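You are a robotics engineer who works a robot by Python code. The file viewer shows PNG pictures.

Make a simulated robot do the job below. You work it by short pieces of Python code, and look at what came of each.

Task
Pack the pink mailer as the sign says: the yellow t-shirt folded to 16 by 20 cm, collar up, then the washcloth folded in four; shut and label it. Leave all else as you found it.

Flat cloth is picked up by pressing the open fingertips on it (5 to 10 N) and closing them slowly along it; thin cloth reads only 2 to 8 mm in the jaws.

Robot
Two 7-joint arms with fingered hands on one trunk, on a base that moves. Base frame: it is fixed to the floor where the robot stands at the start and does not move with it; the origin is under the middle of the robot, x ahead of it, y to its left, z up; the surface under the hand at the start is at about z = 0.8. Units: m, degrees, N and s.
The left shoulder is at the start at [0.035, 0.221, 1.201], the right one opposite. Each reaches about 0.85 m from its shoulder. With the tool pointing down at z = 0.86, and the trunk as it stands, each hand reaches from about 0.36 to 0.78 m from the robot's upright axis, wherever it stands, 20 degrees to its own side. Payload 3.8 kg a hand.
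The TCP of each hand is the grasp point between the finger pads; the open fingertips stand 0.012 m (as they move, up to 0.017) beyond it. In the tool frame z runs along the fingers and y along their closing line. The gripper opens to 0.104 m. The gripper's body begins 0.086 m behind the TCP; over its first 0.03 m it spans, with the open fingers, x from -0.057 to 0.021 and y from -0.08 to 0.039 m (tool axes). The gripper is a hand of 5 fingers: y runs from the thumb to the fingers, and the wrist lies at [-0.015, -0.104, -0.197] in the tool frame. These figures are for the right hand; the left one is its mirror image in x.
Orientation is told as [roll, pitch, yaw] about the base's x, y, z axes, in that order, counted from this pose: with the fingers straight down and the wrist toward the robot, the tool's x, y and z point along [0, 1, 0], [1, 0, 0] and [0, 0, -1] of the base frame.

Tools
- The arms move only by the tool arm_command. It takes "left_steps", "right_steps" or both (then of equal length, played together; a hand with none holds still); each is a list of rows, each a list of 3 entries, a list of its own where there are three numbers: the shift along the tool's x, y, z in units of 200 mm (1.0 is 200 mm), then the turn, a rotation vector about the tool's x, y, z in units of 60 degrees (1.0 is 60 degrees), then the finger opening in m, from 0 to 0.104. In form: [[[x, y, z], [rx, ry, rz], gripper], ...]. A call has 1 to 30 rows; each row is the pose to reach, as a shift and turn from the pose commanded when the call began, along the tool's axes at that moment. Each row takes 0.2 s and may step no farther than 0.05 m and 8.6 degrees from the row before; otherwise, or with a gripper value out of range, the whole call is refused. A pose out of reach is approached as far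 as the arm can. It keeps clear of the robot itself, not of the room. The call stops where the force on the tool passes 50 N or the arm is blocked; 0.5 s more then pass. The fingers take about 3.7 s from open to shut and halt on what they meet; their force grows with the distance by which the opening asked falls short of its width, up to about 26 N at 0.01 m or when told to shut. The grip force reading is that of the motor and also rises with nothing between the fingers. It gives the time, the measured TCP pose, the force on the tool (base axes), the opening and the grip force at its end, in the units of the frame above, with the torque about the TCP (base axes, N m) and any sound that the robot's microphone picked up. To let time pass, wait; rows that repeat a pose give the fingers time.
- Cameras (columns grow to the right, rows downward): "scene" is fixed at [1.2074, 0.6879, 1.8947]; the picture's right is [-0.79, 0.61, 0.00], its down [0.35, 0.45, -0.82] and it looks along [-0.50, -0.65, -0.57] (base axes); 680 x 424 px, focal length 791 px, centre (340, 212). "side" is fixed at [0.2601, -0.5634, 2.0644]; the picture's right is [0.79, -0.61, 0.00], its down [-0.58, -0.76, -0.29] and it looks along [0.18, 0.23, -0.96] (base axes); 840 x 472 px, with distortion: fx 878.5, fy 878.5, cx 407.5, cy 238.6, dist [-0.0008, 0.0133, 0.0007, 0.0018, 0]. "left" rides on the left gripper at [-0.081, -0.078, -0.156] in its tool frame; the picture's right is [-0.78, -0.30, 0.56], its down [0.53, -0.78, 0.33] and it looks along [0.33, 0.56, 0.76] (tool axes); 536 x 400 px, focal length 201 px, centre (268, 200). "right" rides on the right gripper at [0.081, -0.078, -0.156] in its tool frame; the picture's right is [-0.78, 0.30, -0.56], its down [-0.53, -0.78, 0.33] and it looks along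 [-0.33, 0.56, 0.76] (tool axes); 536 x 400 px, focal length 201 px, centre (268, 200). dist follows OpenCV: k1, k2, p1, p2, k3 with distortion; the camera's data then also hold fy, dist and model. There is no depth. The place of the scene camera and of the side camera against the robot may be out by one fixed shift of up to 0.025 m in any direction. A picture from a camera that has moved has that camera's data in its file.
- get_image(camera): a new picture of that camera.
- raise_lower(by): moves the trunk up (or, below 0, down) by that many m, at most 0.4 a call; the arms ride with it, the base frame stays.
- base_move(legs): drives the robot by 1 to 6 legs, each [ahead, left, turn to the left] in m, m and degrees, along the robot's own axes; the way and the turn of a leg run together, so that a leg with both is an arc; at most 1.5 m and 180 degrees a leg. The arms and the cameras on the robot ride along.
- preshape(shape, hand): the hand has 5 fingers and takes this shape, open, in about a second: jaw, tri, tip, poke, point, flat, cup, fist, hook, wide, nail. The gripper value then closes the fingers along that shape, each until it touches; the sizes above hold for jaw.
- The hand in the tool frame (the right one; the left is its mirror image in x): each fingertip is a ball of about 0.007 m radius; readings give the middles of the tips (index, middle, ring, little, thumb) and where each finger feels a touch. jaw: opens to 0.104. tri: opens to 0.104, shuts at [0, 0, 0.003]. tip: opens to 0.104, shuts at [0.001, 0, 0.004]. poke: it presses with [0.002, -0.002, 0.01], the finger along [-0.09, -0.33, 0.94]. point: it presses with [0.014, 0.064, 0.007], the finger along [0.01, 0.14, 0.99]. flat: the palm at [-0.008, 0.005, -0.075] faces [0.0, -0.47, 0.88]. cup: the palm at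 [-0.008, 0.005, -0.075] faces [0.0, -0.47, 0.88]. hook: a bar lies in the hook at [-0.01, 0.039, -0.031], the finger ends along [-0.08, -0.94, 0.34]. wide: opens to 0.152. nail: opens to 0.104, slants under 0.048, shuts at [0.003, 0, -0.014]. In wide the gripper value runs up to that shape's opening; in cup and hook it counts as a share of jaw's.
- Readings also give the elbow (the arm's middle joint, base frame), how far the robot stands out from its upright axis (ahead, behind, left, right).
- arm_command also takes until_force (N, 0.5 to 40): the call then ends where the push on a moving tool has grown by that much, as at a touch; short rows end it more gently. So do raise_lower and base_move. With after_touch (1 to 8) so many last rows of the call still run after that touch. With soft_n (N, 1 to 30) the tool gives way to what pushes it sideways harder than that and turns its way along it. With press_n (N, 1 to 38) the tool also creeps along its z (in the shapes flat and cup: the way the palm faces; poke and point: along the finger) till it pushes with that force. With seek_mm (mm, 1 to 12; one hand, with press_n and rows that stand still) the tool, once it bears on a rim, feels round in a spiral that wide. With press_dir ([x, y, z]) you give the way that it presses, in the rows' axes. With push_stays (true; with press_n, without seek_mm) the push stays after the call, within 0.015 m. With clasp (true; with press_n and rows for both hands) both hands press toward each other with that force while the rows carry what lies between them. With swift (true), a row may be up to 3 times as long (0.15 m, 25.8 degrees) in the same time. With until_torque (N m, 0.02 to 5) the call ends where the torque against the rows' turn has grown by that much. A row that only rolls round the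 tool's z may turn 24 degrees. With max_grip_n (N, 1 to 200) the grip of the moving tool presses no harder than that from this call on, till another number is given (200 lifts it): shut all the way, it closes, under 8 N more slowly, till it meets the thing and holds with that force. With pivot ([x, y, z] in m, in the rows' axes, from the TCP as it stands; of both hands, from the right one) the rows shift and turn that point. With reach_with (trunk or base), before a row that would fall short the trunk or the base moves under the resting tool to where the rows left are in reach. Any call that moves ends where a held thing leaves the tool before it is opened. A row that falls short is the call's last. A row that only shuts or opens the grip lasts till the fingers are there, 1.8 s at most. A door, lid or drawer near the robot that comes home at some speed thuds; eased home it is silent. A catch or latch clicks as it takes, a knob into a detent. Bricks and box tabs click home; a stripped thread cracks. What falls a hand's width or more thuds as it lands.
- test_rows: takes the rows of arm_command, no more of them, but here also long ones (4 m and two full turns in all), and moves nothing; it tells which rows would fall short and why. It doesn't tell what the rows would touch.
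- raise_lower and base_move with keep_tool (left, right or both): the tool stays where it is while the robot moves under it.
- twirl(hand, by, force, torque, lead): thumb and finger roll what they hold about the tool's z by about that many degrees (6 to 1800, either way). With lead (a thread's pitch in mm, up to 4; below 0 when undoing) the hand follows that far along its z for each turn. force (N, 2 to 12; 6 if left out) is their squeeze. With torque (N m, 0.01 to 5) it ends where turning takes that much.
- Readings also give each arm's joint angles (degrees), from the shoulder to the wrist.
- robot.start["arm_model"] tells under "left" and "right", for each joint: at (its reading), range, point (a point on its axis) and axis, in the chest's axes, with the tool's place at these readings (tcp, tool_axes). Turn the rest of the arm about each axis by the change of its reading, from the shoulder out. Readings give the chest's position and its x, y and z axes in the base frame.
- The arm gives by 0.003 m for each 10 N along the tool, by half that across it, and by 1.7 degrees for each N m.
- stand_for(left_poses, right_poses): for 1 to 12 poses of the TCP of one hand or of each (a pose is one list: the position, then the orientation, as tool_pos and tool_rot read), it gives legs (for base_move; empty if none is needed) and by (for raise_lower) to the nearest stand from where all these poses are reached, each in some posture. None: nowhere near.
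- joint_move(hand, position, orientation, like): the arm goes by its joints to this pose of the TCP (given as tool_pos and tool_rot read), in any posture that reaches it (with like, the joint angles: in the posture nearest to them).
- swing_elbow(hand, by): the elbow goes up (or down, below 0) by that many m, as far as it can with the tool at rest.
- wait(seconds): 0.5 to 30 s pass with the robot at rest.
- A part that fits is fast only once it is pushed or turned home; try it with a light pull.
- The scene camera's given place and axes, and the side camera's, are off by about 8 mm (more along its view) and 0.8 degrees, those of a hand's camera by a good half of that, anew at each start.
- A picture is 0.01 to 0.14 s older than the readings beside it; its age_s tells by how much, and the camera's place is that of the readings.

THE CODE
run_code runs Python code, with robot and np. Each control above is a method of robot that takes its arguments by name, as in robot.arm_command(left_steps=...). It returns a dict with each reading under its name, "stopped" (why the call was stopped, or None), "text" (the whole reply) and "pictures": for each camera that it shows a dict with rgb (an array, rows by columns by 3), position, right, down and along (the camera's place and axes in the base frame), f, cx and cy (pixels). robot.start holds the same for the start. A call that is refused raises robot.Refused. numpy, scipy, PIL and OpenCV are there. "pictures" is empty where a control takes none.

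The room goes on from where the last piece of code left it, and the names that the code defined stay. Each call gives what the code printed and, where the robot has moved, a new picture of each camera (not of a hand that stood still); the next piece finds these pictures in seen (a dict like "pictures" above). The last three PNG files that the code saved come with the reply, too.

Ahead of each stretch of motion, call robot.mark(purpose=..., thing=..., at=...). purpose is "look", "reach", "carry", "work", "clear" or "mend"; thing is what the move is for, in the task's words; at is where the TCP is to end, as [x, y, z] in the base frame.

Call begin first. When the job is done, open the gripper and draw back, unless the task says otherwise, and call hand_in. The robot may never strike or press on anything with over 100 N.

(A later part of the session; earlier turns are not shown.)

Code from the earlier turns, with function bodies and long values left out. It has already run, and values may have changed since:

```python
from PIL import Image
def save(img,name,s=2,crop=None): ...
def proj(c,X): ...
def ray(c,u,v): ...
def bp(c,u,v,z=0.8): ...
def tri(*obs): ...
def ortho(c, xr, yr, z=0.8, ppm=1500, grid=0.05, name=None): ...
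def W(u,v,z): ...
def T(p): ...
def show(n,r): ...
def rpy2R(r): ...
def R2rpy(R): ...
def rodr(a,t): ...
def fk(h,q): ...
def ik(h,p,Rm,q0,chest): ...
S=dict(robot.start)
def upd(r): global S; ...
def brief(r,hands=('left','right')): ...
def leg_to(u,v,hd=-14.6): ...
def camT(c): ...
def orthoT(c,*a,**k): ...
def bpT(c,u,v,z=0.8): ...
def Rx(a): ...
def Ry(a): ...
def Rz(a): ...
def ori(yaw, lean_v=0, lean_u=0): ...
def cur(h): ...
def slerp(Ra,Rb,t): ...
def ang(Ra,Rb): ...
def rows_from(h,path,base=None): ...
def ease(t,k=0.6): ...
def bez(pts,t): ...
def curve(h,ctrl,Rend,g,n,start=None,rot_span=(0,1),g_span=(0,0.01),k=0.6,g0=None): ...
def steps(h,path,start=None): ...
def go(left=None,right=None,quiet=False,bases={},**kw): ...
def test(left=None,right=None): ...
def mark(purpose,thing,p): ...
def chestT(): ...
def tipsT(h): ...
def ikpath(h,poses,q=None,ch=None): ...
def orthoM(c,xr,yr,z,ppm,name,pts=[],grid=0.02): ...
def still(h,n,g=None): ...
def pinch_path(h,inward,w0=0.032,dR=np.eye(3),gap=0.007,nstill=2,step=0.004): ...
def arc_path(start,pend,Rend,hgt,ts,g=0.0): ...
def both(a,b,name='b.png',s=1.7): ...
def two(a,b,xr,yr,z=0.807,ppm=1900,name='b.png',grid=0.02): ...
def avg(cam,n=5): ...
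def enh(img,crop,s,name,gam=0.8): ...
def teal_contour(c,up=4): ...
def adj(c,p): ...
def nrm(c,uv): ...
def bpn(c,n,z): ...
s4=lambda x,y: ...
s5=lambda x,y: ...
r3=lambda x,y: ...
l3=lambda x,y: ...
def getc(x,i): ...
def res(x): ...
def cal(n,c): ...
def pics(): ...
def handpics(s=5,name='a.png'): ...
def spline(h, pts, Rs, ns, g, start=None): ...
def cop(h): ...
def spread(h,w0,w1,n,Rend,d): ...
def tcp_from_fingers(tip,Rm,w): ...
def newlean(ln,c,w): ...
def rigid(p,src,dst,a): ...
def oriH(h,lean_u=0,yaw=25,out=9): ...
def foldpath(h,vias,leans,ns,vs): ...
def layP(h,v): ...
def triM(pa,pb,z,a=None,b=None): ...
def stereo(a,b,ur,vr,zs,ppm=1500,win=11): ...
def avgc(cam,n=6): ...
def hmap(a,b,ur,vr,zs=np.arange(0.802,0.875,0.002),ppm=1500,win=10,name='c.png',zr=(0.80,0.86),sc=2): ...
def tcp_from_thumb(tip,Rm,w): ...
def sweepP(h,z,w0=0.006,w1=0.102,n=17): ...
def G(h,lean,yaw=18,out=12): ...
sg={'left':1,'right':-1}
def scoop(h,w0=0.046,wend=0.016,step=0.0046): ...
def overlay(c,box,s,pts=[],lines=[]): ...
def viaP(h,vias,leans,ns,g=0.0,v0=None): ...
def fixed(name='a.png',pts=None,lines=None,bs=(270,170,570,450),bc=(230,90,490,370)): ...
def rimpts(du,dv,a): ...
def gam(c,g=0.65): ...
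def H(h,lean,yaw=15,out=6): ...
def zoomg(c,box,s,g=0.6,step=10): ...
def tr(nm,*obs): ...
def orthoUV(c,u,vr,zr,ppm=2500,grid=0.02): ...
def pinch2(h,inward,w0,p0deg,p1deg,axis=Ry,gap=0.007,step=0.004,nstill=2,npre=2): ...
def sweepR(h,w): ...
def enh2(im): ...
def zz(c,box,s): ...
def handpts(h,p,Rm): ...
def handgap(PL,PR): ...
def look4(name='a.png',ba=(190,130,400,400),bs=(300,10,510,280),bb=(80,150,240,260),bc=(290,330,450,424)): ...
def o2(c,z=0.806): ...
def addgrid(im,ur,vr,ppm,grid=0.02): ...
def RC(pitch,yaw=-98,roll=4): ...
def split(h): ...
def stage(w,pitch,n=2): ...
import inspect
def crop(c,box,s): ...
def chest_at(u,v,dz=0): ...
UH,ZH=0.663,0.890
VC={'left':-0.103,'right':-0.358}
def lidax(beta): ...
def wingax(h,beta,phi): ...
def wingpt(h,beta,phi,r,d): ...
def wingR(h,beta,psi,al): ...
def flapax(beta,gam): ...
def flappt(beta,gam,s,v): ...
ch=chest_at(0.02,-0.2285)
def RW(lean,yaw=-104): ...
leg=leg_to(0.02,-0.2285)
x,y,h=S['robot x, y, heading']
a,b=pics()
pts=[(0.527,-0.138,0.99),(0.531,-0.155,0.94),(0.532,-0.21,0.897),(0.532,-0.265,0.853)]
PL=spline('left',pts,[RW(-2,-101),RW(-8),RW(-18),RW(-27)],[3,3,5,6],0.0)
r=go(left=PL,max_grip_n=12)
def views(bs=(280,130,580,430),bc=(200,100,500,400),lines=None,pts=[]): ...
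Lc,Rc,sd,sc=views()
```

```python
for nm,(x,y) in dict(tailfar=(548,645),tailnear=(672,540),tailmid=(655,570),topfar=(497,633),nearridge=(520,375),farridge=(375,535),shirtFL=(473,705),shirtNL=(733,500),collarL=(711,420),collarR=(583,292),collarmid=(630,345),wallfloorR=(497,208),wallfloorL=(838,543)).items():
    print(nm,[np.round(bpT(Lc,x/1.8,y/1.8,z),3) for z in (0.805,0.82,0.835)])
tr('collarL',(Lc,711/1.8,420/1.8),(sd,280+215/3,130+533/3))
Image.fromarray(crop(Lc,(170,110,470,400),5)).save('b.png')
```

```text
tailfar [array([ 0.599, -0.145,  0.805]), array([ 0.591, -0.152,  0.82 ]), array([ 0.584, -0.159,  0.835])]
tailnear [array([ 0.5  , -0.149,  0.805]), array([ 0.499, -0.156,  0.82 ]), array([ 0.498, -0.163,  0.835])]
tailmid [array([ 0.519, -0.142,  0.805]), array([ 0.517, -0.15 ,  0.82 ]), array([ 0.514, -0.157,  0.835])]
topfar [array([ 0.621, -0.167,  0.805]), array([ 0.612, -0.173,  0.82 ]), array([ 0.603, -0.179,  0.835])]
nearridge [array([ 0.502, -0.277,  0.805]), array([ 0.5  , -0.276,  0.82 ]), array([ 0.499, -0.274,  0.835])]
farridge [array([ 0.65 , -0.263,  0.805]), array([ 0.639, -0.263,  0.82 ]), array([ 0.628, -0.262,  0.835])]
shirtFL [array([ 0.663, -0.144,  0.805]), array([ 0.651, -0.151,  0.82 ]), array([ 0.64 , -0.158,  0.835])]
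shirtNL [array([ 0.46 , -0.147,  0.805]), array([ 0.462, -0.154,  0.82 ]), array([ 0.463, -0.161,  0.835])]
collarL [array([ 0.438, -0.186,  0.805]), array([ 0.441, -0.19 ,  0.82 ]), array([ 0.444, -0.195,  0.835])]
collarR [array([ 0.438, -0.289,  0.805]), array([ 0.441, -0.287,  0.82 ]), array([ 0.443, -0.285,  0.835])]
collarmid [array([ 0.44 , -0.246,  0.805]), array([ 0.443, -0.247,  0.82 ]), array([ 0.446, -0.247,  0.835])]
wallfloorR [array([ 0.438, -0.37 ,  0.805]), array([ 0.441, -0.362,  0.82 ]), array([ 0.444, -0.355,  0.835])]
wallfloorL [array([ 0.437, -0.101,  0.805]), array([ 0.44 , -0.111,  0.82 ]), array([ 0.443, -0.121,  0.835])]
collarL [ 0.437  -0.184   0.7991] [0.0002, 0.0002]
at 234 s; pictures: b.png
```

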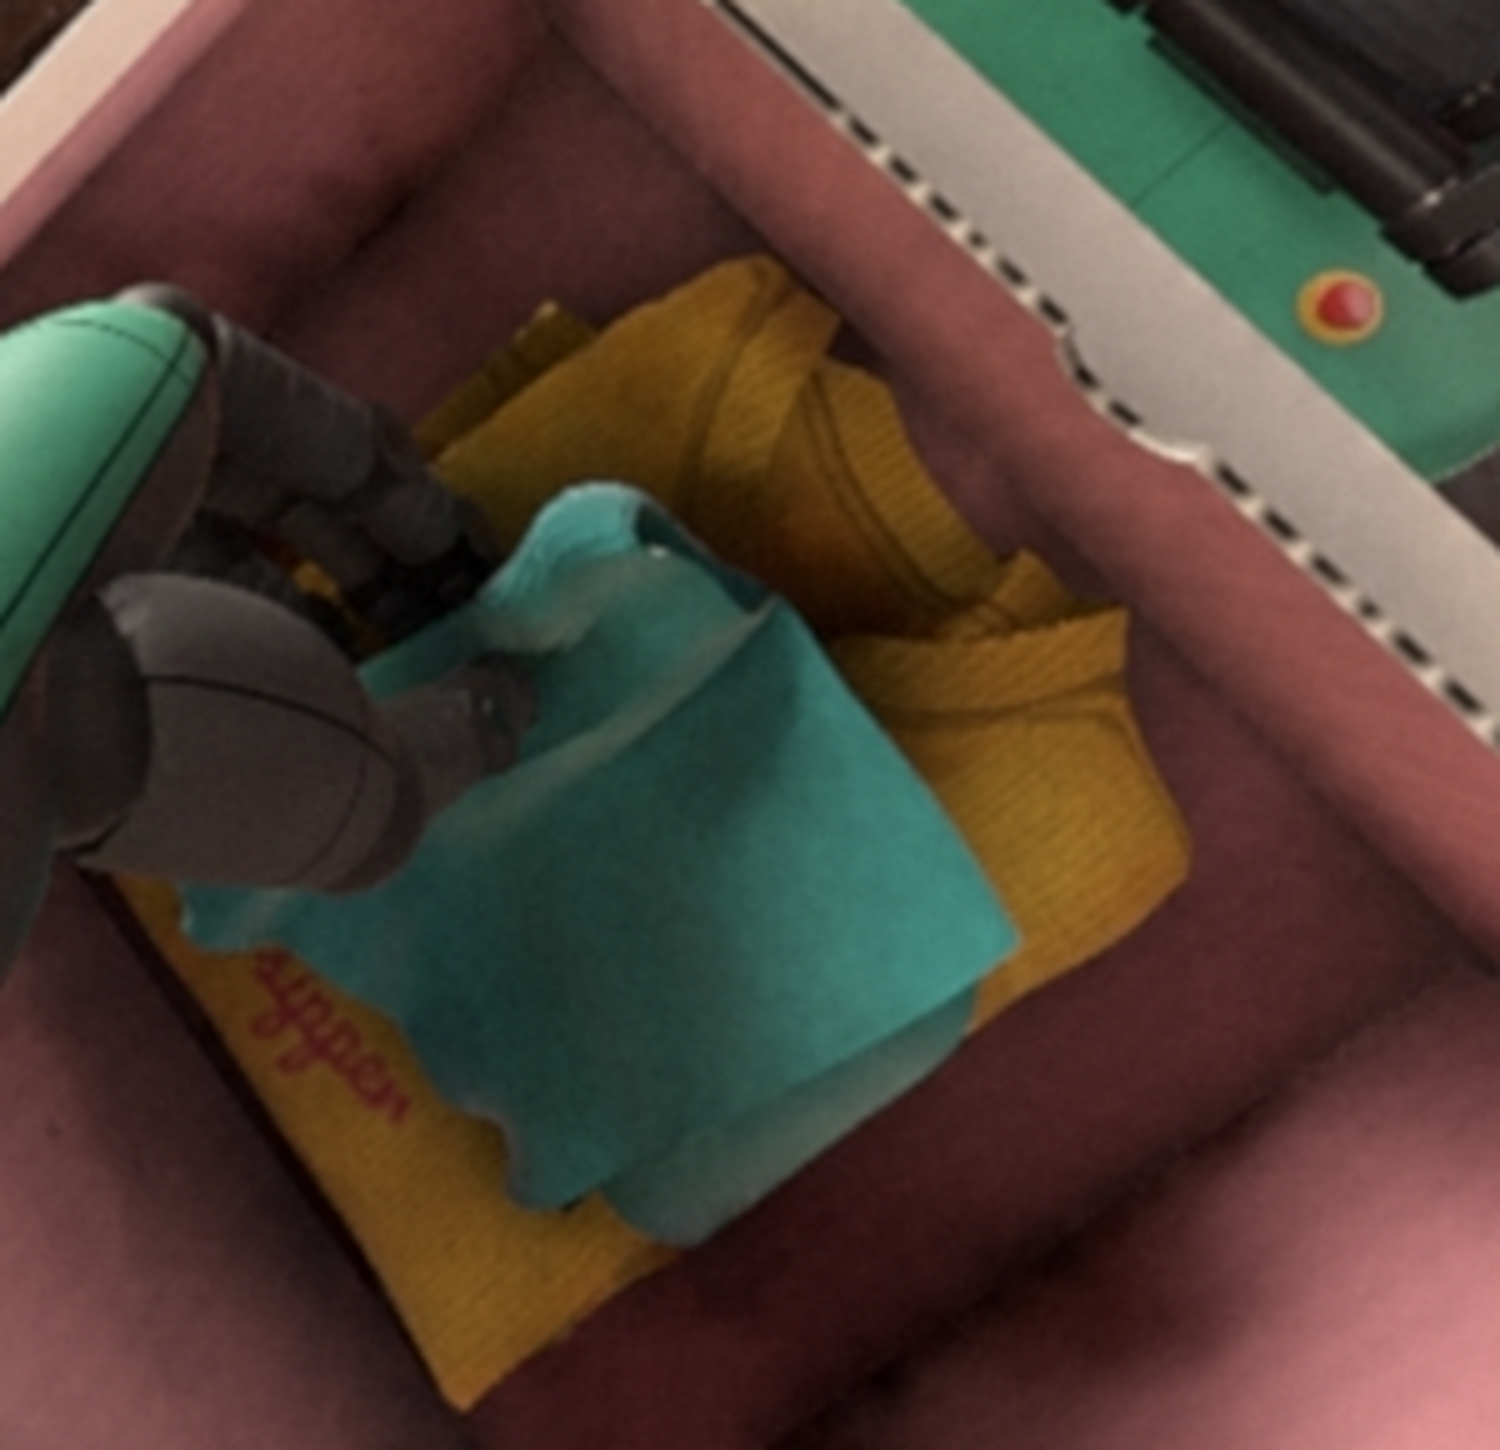

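```python
print('knuckle',bpT(sd,467,361,0.90),bpT(sd,467,361,0.92))
R1=RW(-27)
PL=[(np.array([0.532,-0.271,0.852]),R1,0.0),(np.array([0.532,-0.277,0.851]),R1,0.0)]
mark('carry','washcloth',PL[-1][0]);r=go(left=PL,max_grip_n=12,quiet=True)
p0=PL[-1][0]
PL=[(p0+[0,0,0.002],R1,0.034)]+[(p0+np.array([0,-0.30*d,d+0.002]),R1,0.034) for d in (0.008,0.022,0.04)]
PL+=curve('left',[np.array([0.532,-0.293,0.93]),np.array([0.532,-0.25,0.96])],RW(-12,-98),0.034,4,start=PL[-1][:2],g0=0.034)
print(steps('left',PL))
mark('clear','washcloth',PL[-1][0]);r=go(left=PL)
Lc,Rc,sd,sc=views()
Image.fromarray(crop(Lc,(200,110,470,380),5)).save('b.png')
```

```text
knuckle [ 0.5463 -0.3338  0.9   ] [ 0.5437 -0.3362  0.92  ]
(np.float64(0.0263), np.float64(5.0))
t 237.7 stopped: None
  left uvz [ 0.5315 -0.2502  0.9604] rpyT [ -5.6  11.8 -98. ] F [-0.1  0.1  0. ] w 0.0331 gf 0.1 q [81.0, 13.1, -72.2, 65.2, 93.6, -83.9, -46.8]
  right uvz [ 0.4638 -0.4489  1.0211] rpyT [39.4 -6.3  8.1] F [-0.3 -0.1 -0.1] w 0.0498 gf 0.1 q [2.4, 47.7, 13.8, 122.8, 80.8, -66.9, 22.7]
  | left joints allow a turn about the tool's z of: [30.0, -180.0]
at 238 s; pictures: scene, left, side, c.png, a.png, b.png
```

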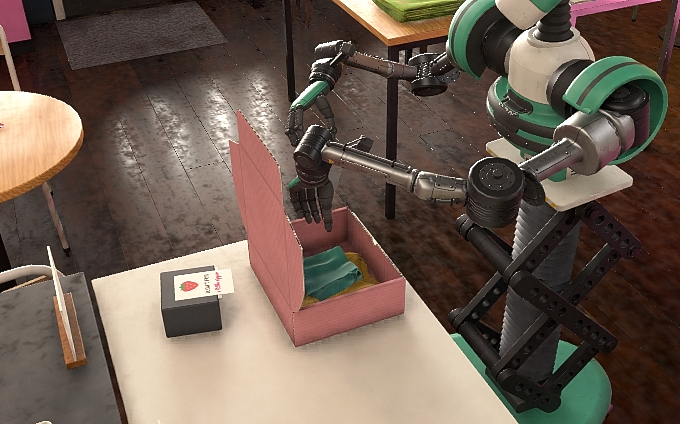

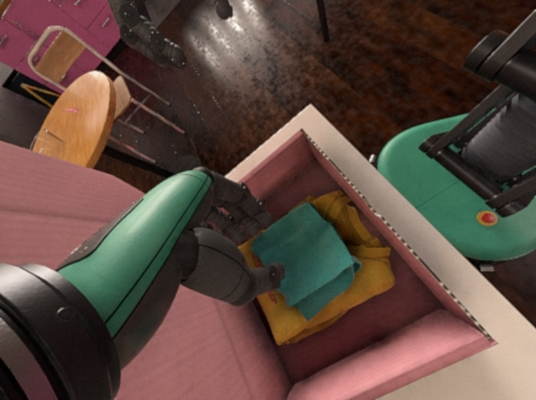

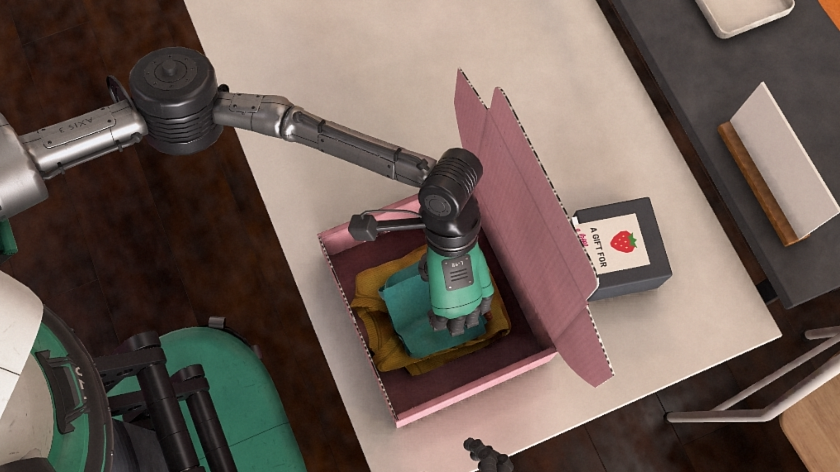

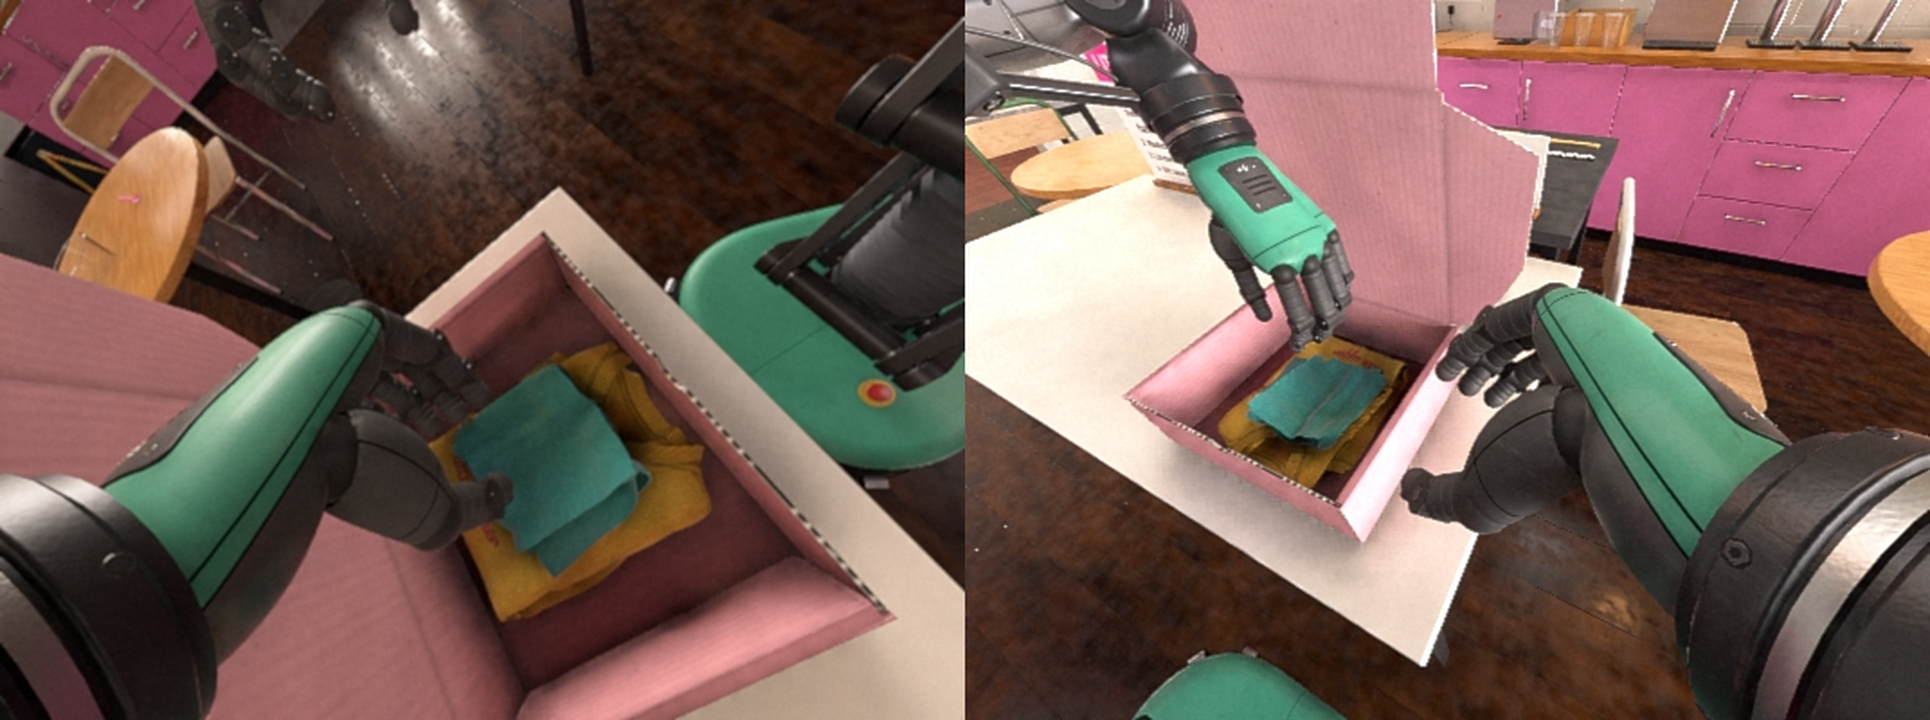

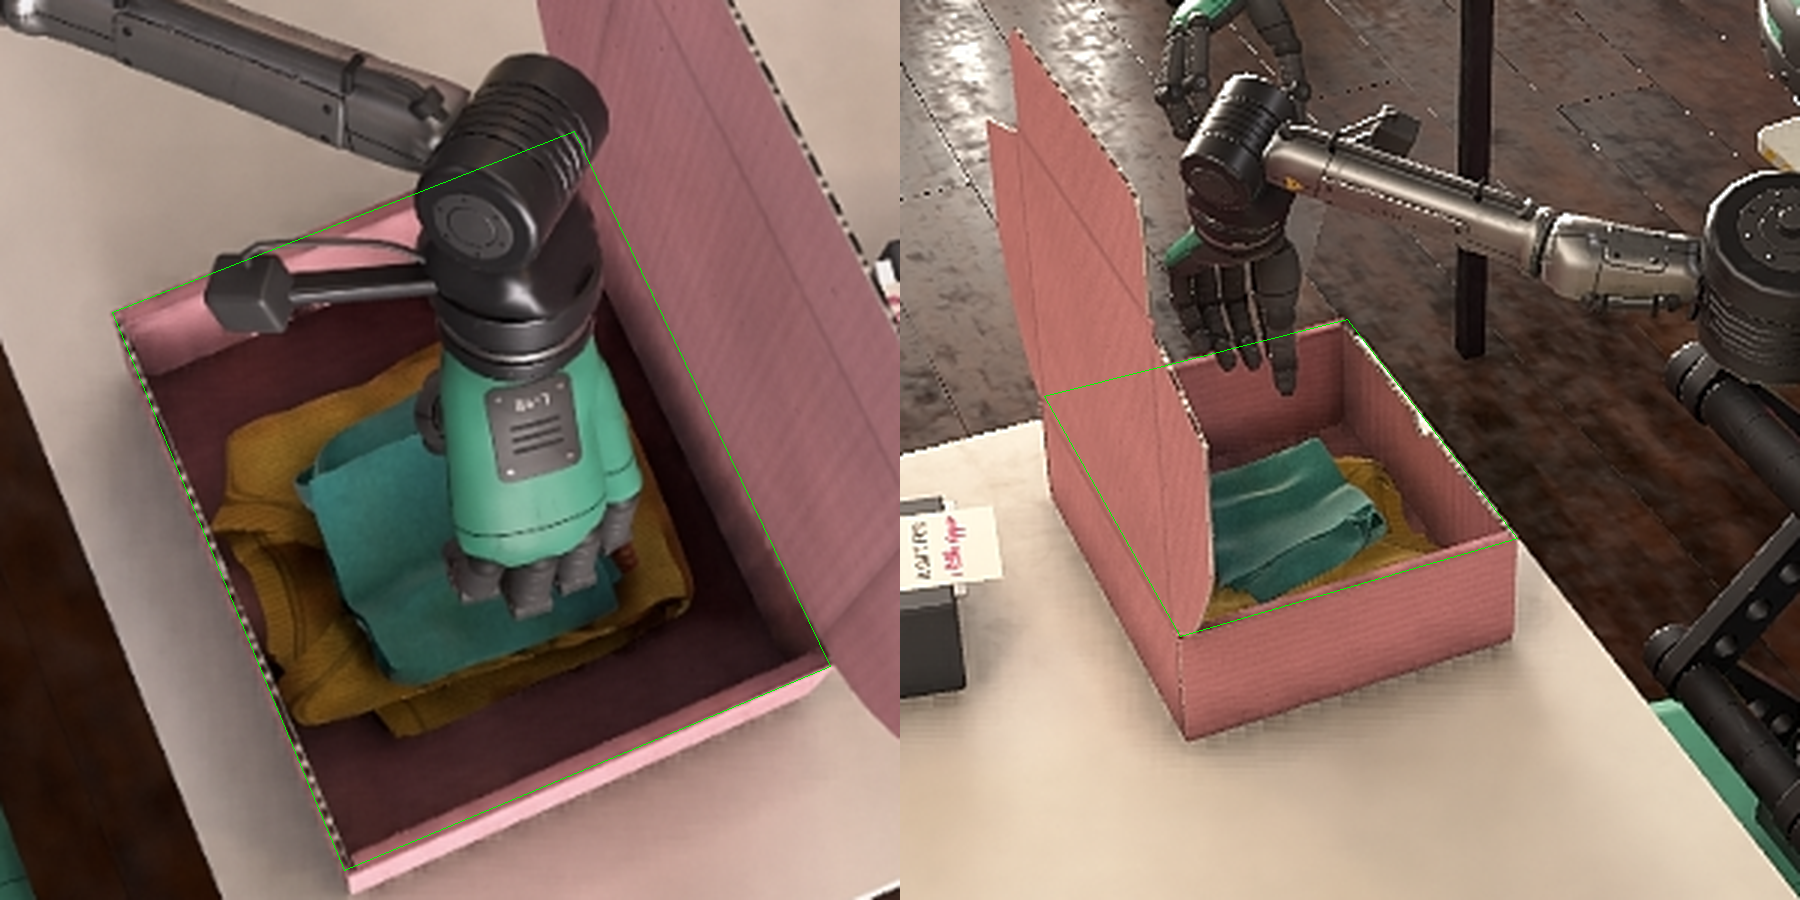

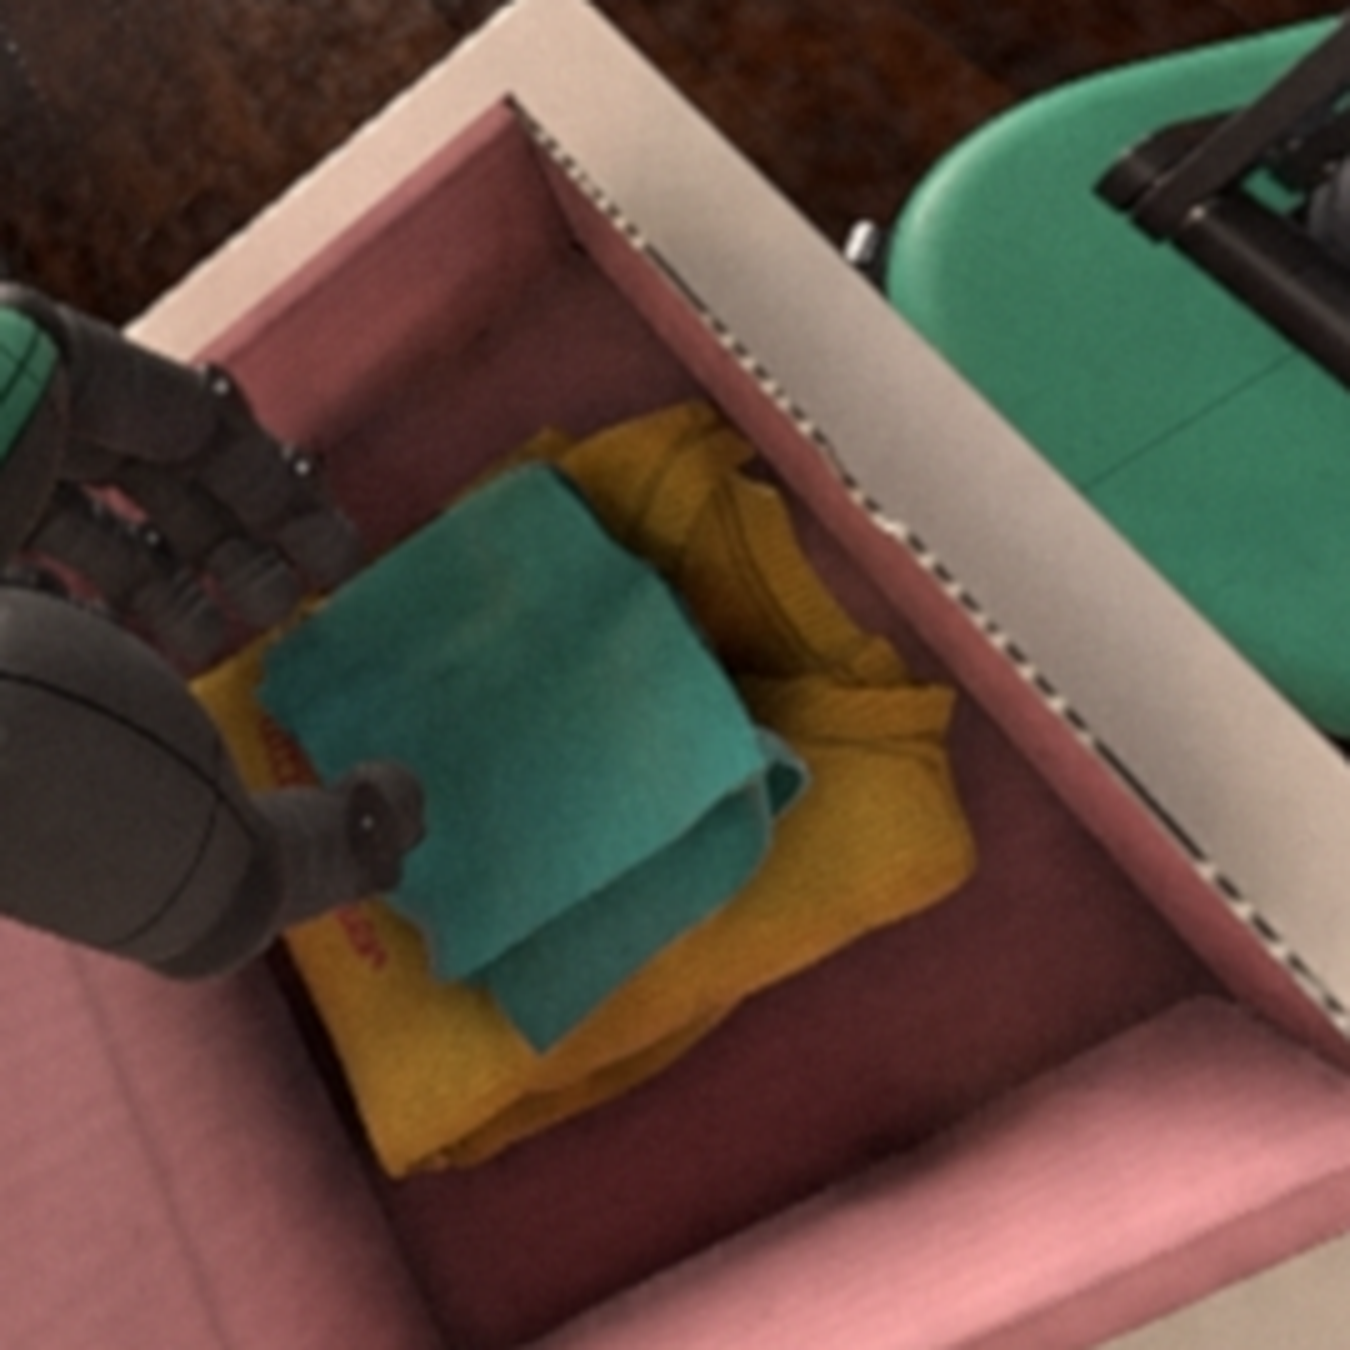

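```python
def Lb(x,y): return (Lc,200+x/5,110+y/5)
def Sd(x,y): return (sd,280+x/3,130+y/3)
def Sc(x,y): return (sc,200+(x-900)/3,100+y/3)
def Rr(x,y): return (Rc,(x-965)/1.8,y/1.8)
tr('near right',Lb(545,465),Sd(393,680),Sc(1315,438),Rr(1328,447))
tr('far right',Lb(265,670),Sd(618,600),Rr(1386,375))
tr('near left top',Lb(760,770),Sd(310,480),Sc(1362,510),Rr(1250,405))
tr('near left low',Lb(808,775),Sd(297,482),Sc(1385,522))
tr('far left low',Lb(542,1052),Sc(1258,600),Rr(1298,352))
tr('far left top',Lb(450,980),Sc(1222,590),Rr(1312,355))
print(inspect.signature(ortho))
Image.fromarray(np.hstack([crop(Rc,(130,160,260,280),7),crop(sc,(285,225,415,345),7)])).save('b.png')
```

```text
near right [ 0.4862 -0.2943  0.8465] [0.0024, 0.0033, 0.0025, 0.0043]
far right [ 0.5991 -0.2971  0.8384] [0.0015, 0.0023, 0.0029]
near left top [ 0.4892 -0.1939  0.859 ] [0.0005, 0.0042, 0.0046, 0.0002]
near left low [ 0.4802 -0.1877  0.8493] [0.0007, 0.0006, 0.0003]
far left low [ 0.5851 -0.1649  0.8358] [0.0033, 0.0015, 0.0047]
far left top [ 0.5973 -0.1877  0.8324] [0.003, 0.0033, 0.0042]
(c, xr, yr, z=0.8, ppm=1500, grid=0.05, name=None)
at 238 s; pictures: b.png
```

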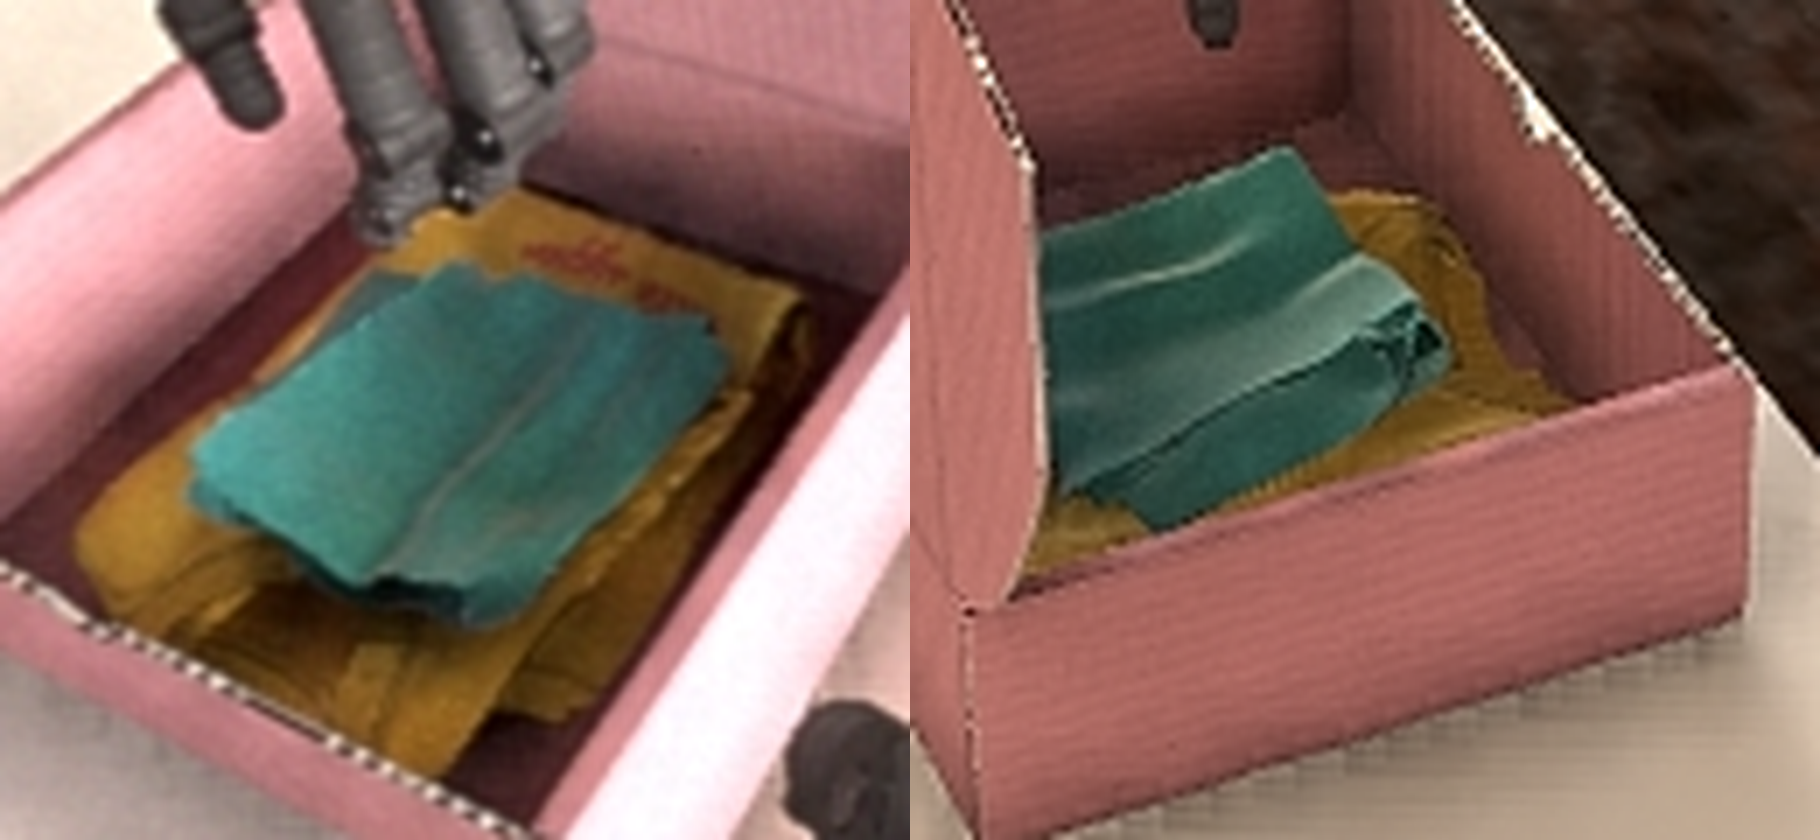

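```python
def lidlines(beta=90,gam=0,phL=0,phR=0,du=0,dv=0):
    o=np.array([du,dv,0]);e2,nL=lidax(beta);Hh=np.array([UH,0,ZH])
    V=lambda v:np.array([0,v,0.])
    panel=[Hh+V(VC['left']),Hh+V(VC['left'])+0.231*e2,Hh+V(VC['right'])+0.231*e2,Hh+V(VC['right'])]
    flap=[flappt(beta,gam,s,v) for s,v in [(0,-0.106),(0.08,-0.106),(0.08,-0.353),(0,-0.353)]]
    out=[panel,flap]
    for h,ph in (('left',phL),('right',phR)):
        out.append([wingpt(h,beta,ph,r,d) for r,d in [(0.0,0),(0.05,0.058),(0.10,0.08),(0.197,0.08),(0.227,0)]])
    return [[p+o for p in L] for L in out]
def lidview(L,cams,boxes=None,name='b.png',pts=[]):
    ims=[]
    for c,bx,s in cams:
        ims.append(overlay(c,bx,s,pts,L))
    Hh=max(i.shape[0] for i in ims)
    Image.fromarray(np.hstack([np.pad(i,((0,Hh-i.shape[0]),(0,0),(0,0))) for i in ims])).save(name)
lidview(lidlines(),[(sd,(430,50,640,410),3),(sc,(210,90,340,360),4),(Rc,(100,0,350,250),3)])
```

```text
at 238 s; pictures: b.png
```

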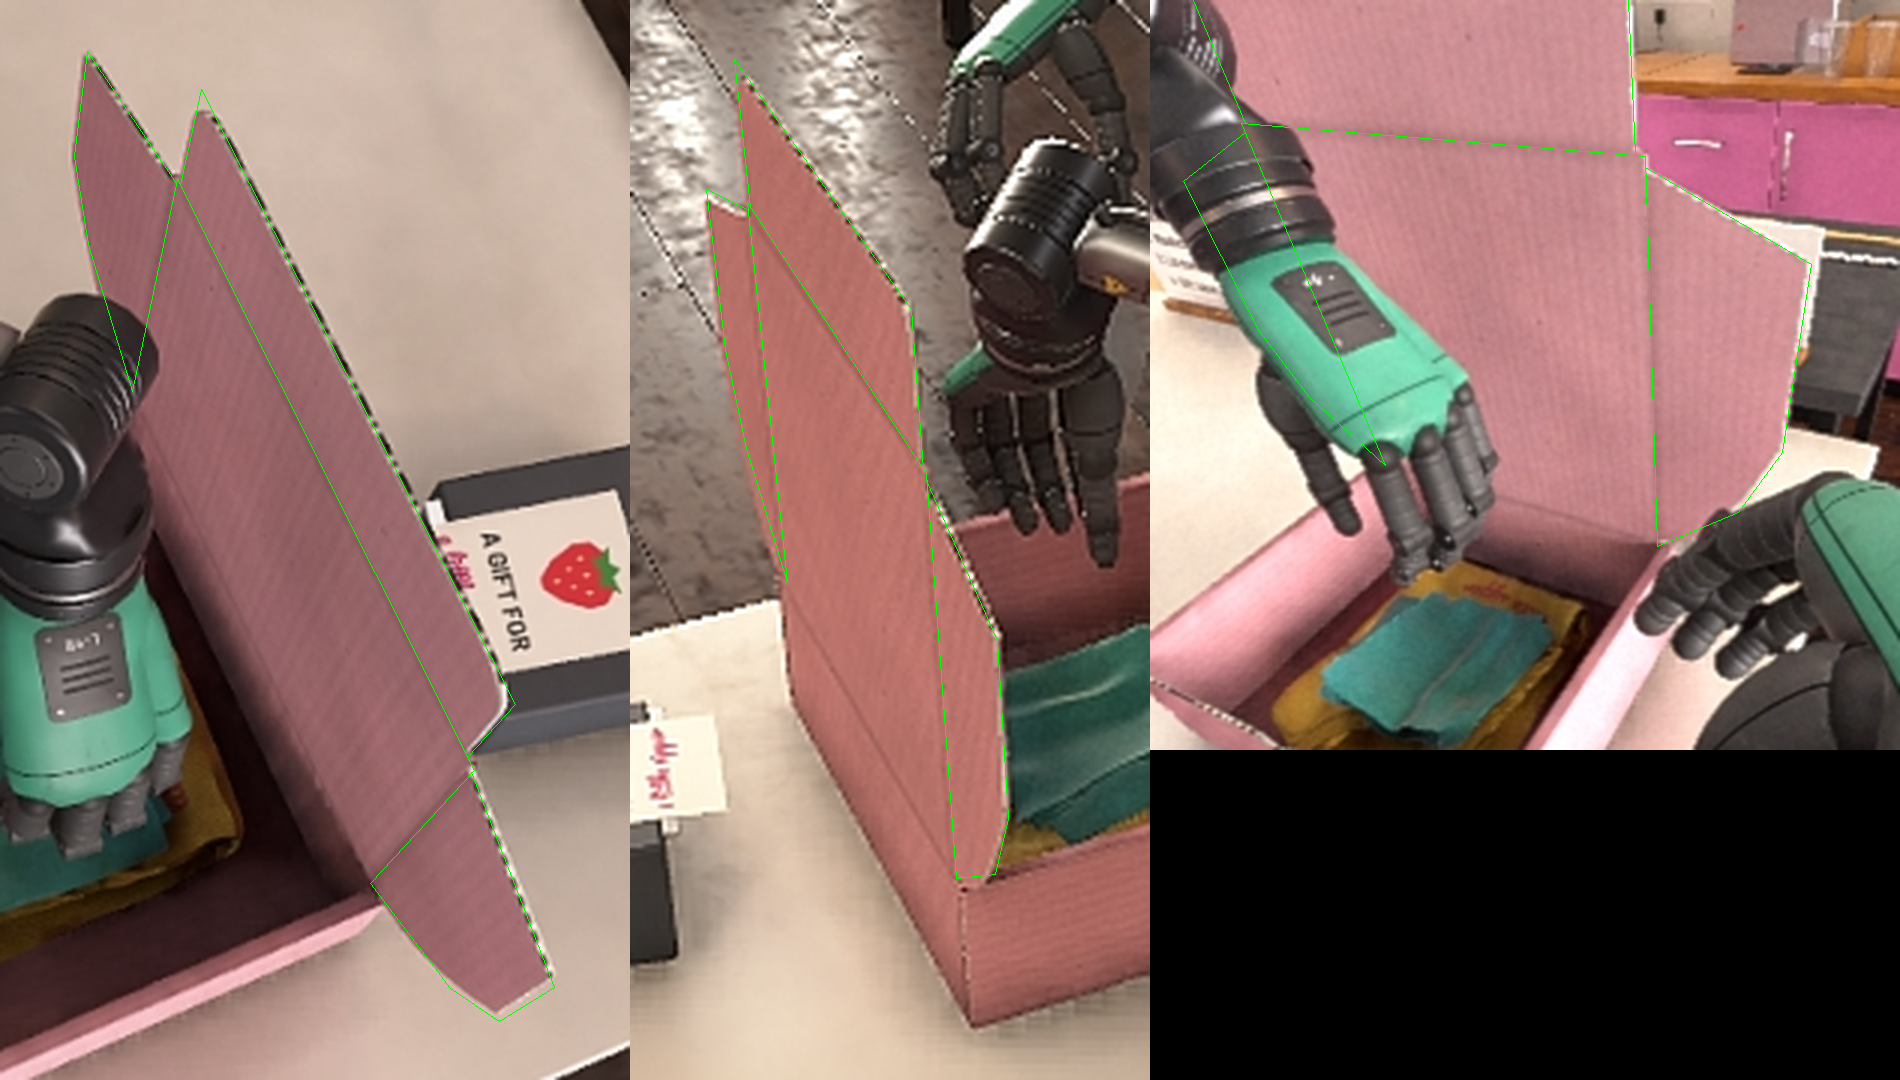

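```python
VC={'left':-0.102,'right':-0.356}
RwL=wingR('left',90,8,72);pwL=wingpt('left',90,0,0.16,0.060)
p0,Ra=cur('left');print(ang(Ra,RwL))
PL=curve('left',[np.array([0.53,-0.16,1.03]),np.array([0.53,0.06,1.06]),np.array([0.675,0.10,1.085]),pwL+[0,0.04,0.012],pwL],RwL,0.045,22,rot_span=(0,0.88),g_span=(0,0.4))
pf=flappt(90,0,0.066,-0.24);Rf=ori(0,0,-12)
PR=curve('right',[np.array([0.47,-0.44,1.18]),np.array([0.56,-0.30,1.30]),np.array([0.655,-0.24,1.29]),pf+[-0.004,0,0.04],pf],Rf,0.045,22,rot_span=(0,0.85))
print(steps('left',PL),steps('right',PR),handgap(PL,PR).min())
def lidclear(h,P):
    # least distance of finger/hand spheres to the flat upright lid sheet
    out=[]
    s=1 if h=='right' else -1
    for p,Rm,g in P:
        Lp=np.array([[0.006*s,0.007+g/2,0.004],[-0.027*s,0.008+g/2,0],[-0.043*s,0.01+g/2,-0.015],[0,-0.008-g/2,0.003],[0.006*s,0.035+g/4,-0.03],[-0.04*s,0.035+g/4,-0.04],[0,0.03,-0.075],[-0.04*s,0.03,-0.08],[0,-0.05,-0.06],[0.081*s,-0.078,-0.156],[-0.015*s,-0.104,-0.197]])
        rad=np.array([.008,.008,.008,.008,.01,.01,.014,.014,.02,.025,.05])
        X=Lp@Rm.T+p;dd=[]
        for (v0,v1,z0,z1) in [(-0.435,-0.022,0.89,1.115),(-0.355,-0.104,0.89,1.201)]:
            dv=np.maximum(np.maximum(v0-X[:,1],X[:,1]-v1),0);dz=np.maximum(np.maximum(z0-X[:,2],X[:,2]-z1),0)
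            dd.append((np.sqrt((X[:,0]-UH)**2+dv**2+dz**2)-rad).min())
        out.append(min(dd))
    return np.round(out,3)
print(lidclear('left',PL));print(lidclear('right',PR))
test(left=PL,right=PR)
q=ikpath('left',PL[::4]+[PL[-1]]);q=ikpath('right',PR[::4]+[PR[-1]])
```

```text
125.74678481785152
(np.float64(0.0355), np.float64(8.7)) (np.float64(0.0359), np.float64(3.0)) 0.11
[0.038 0.036 0.035 0.036 0.051 0.042 0.031 0.019 0.013 0.017 0.023 0.03  0.028 0.028 0.027 0.026 0.024 0.022 0.022 0.021 0.021 0.021]
[0.145 0.142 0.138 0.131 0.125 0.119 0.101 0.09  0.073 0.063 0.056 0.052 0.048 0.043 0.037 0.031 0.025 0.022 0.02  0.021 0.021 0.021]
every row is in reach
left fingertips at the last pose, as now bent (base frame): [[0.655, -0.218, 1.054], [0.655, -0.212, 1.038], [0.657, -0.204, 1.023], [0.661, -0.187, 1.014], [0.606, -0.209, 1.049]]
right fingertips at the last pose, as now bent (base frame): [[0.613, -0.402, 1.19], [0.609, -0.418, 1.19], [0.605, -0.435, 1.193], [0.601, -0.449, 1.206], [0.55, -0.392, 1.177]]
left [ 0.531 -0.24   0.968] err 0.000 0.0 q [ 81.  15. -71.  67.  95. -84. -45.] elbow [0.33 0.05 1.14] wrist [ 0.57 -0.2   1.13]
left [ 0.536 -0.154  1.008] err 0.000 0.0 q [ 77.  32. -62.  75. 104. -83. -37.] elbow [0.3  0.13 1.13] wrist [ 0.58 -0.08  1.15]
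left [ 0.57  -0.027  1.048] err 0.000 0.0 q [ 72.  45. -52.  65. 118. -83. -32.] elbow [0.26 0.19 1.13] wrist [0.59 0.1  1.16]
left [0.63  0.03  1.066] err 0.000 0.0 q [ 69.  47. -47.  53. 126. -73. -18.] elbow [0.26 0.19 1.13] wrist [0.6  0.18 1.13]
left [ 0.66  -0.001  1.061] err 0.000 0.0 q [ 56.  53. -45.  73. 126. -42.  10.] elbow [0.22 0.21 1.1 ] wrist [0.58 0.14 1.1 ]
left [ 0.663 -0.037  1.051] err 0.000 0.0 q [ 55.  53. -49.  81. 122. -30.  21.] elbow [0.21 0.22 1.09] wrist [0.57 0.1  1.08]
left [ 0.663 -0.042  1.05 ] err 0.000 0.0 q [ 55.  53. -50.  81. 122. -30.  22.] elbow [0.21 0.21 1.09] wrist [0.57 0.1  1.08]
right [ 0.465 -0.447  1.038] err 0.000 0.0 q [  5.  49.  13. 124.  81. -68.  26.] elbow [ 0.08 -0.67  1.02] wrist [ 0.4  -0.56  1.14]
right [ 0.488 -0.415  1.138] err 0.000 0.0 q [ 37.  60.  -8. 123.  79. -73.  44.] elbow [ 0.16 -0.7   1.09] wrist [ 0.41 -0.52  1.25]
right [ 0.553 -0.336  1.233] err 0.000 0.0 q [ 76.  36. -32. 106.  61. -94.  50.] elbow [ 0.3  -0.61  1.15] wrist [ 0.47 -0.41  1.36]
right [ 0.624 -0.267  1.256] err 0.000 0.0 q [ 94.  20. -49.  83.  50. -92.  48.] elbow [ 0.34 -0.53  1.22] wrist [ 0.53 -0.31  1.39]
right [ 0.656 -0.242  1.223] err 0.000 0.0 q [ 96.  13. -58.  74.  41. -91.  47.] elbow [ 0.34 -0.49  1.23] wrist [ 0.56 -0.26  1.36]
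right [ 0.663 -0.24   1.191] err 0.000 0.0 q [ 93.  13. -59.  75.  40. -88.  49.] elbow [ 0.34 -0.49  1.21] wrist [ 0.56 -0.26  1.33]
right [ 0.663 -0.24   1.187] err 0.000 0.0 q [ 93.  13. -60.  75.  39. -88.  49.] elbow [ 0.34 -0.49  1.21] wrist [ 0.56 -0.26  1.32]
at 238 s; pictures: scene, side
```

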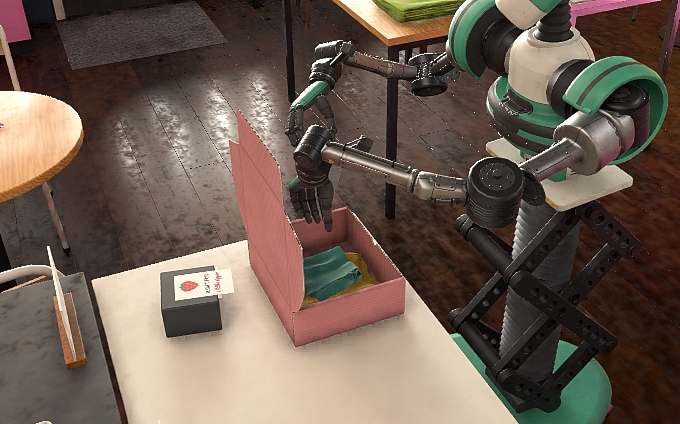

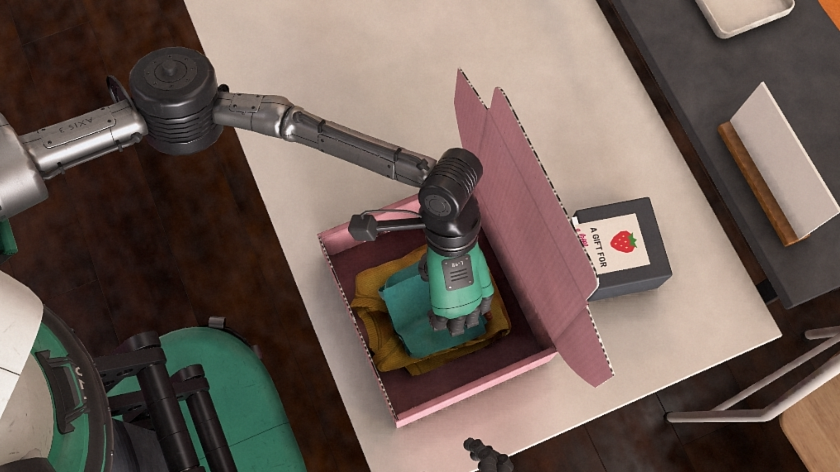

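```python
PL=curve('left',[np.array([0.51,-0.15,1.03]),np.array([0.50,0.08,1.06]),np.array([0.675,0.11,1.085]),pwL+[0,0.04,0.012],pwL],RwL,0.045,23,rot_span=(0,0.88),g_span=(0,0.4))
PR=curve('right',[np.array([0.47,-0.44,1.18]),np.array([0.56,-0.30,1.30]),np.array([0.655,-0.24,1.29]),pf+[-0.004,0,0.04],pf],Rf,0.045,23,rot_span=(0,0.85))
print(steps('left',PL),steps('right',PR),handgap(PL,PR).min(),lidclear('left',PL).min(),lidclear('right',PR).min())
assert lidclear('left',PL).min()>0.018 and steps('left',PL)[1]<=8.6
mark('reach','mailer flap and wing',pf)
r=go(left=PL,right=PR)
Lc,Rc,sd,sc=views(bs=(380,20,680,420),bc=(170,40,470,400),lines=lidlines())
print(tipsT('left'),tipsT('right'))
```

```text
(np.float64(0.0348), np.float64(8.3)) (np.float64(0.0344), np.float64(2.9)) 0.11 0.021 0.02
t 242.6 stopped: None
  left uvz [ 0.6639 -0.0425  1.0494] rpyT [-71.6   0.2   7.7] F [-0.  -0.2  0.2] w 0.0433 gf 0.0 q [56.8, 53.3, -51.8, 80.4, 122.7, -29.7, 20.9]
  right uvz [ 0.6631 -0.24    1.1871] rpyT [  0.3 -11.9  -0. ] F [0.1 0.4 0.2] w 0.0448 gf 0.1 q [91.2, 12.5, -56.9, 75.4, 37.2, -89.1, 47.8]
  | left joints allow a turn about the tool's z of: [70.0, -100.0]
  | right joints allow a turn about the tool's z of: [60.0, -90.0]
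Traceback (most recent call last):
  File "code119", line 7, in <module>
    Lc,Rc,sd,sc=views(bs=(380,20,680,420),bc=(170,40,470,400),lines=lidlines())
                ~~~~~^^^^^^^^^^^^^^^^^^^^^^^^^^^^^^^^^^^^^^^^^^^^^^^^^^^^^^^^^^
  File "code113", line 10, in views
    Image.fromarray(np.hstack([overlay(sd,bs,3,pts,lines),overlay(sc,bc,3,pts,lines)])).save('a.png')
                    ~~~~~~~~~^^^^^^^^^^^^^^^^^^^^^^^^^^^^^^^^^^^^^^^^^^^^^^^^^^^^^^^^^
ValueError: all the input array dimensions except for the concatenation axis must match exactly, but along dimension 0, the array at index 0 has size 1200 and the array at index 1 has size 1080
at 243 s; pictures: scene, right, left, side, c.png
```

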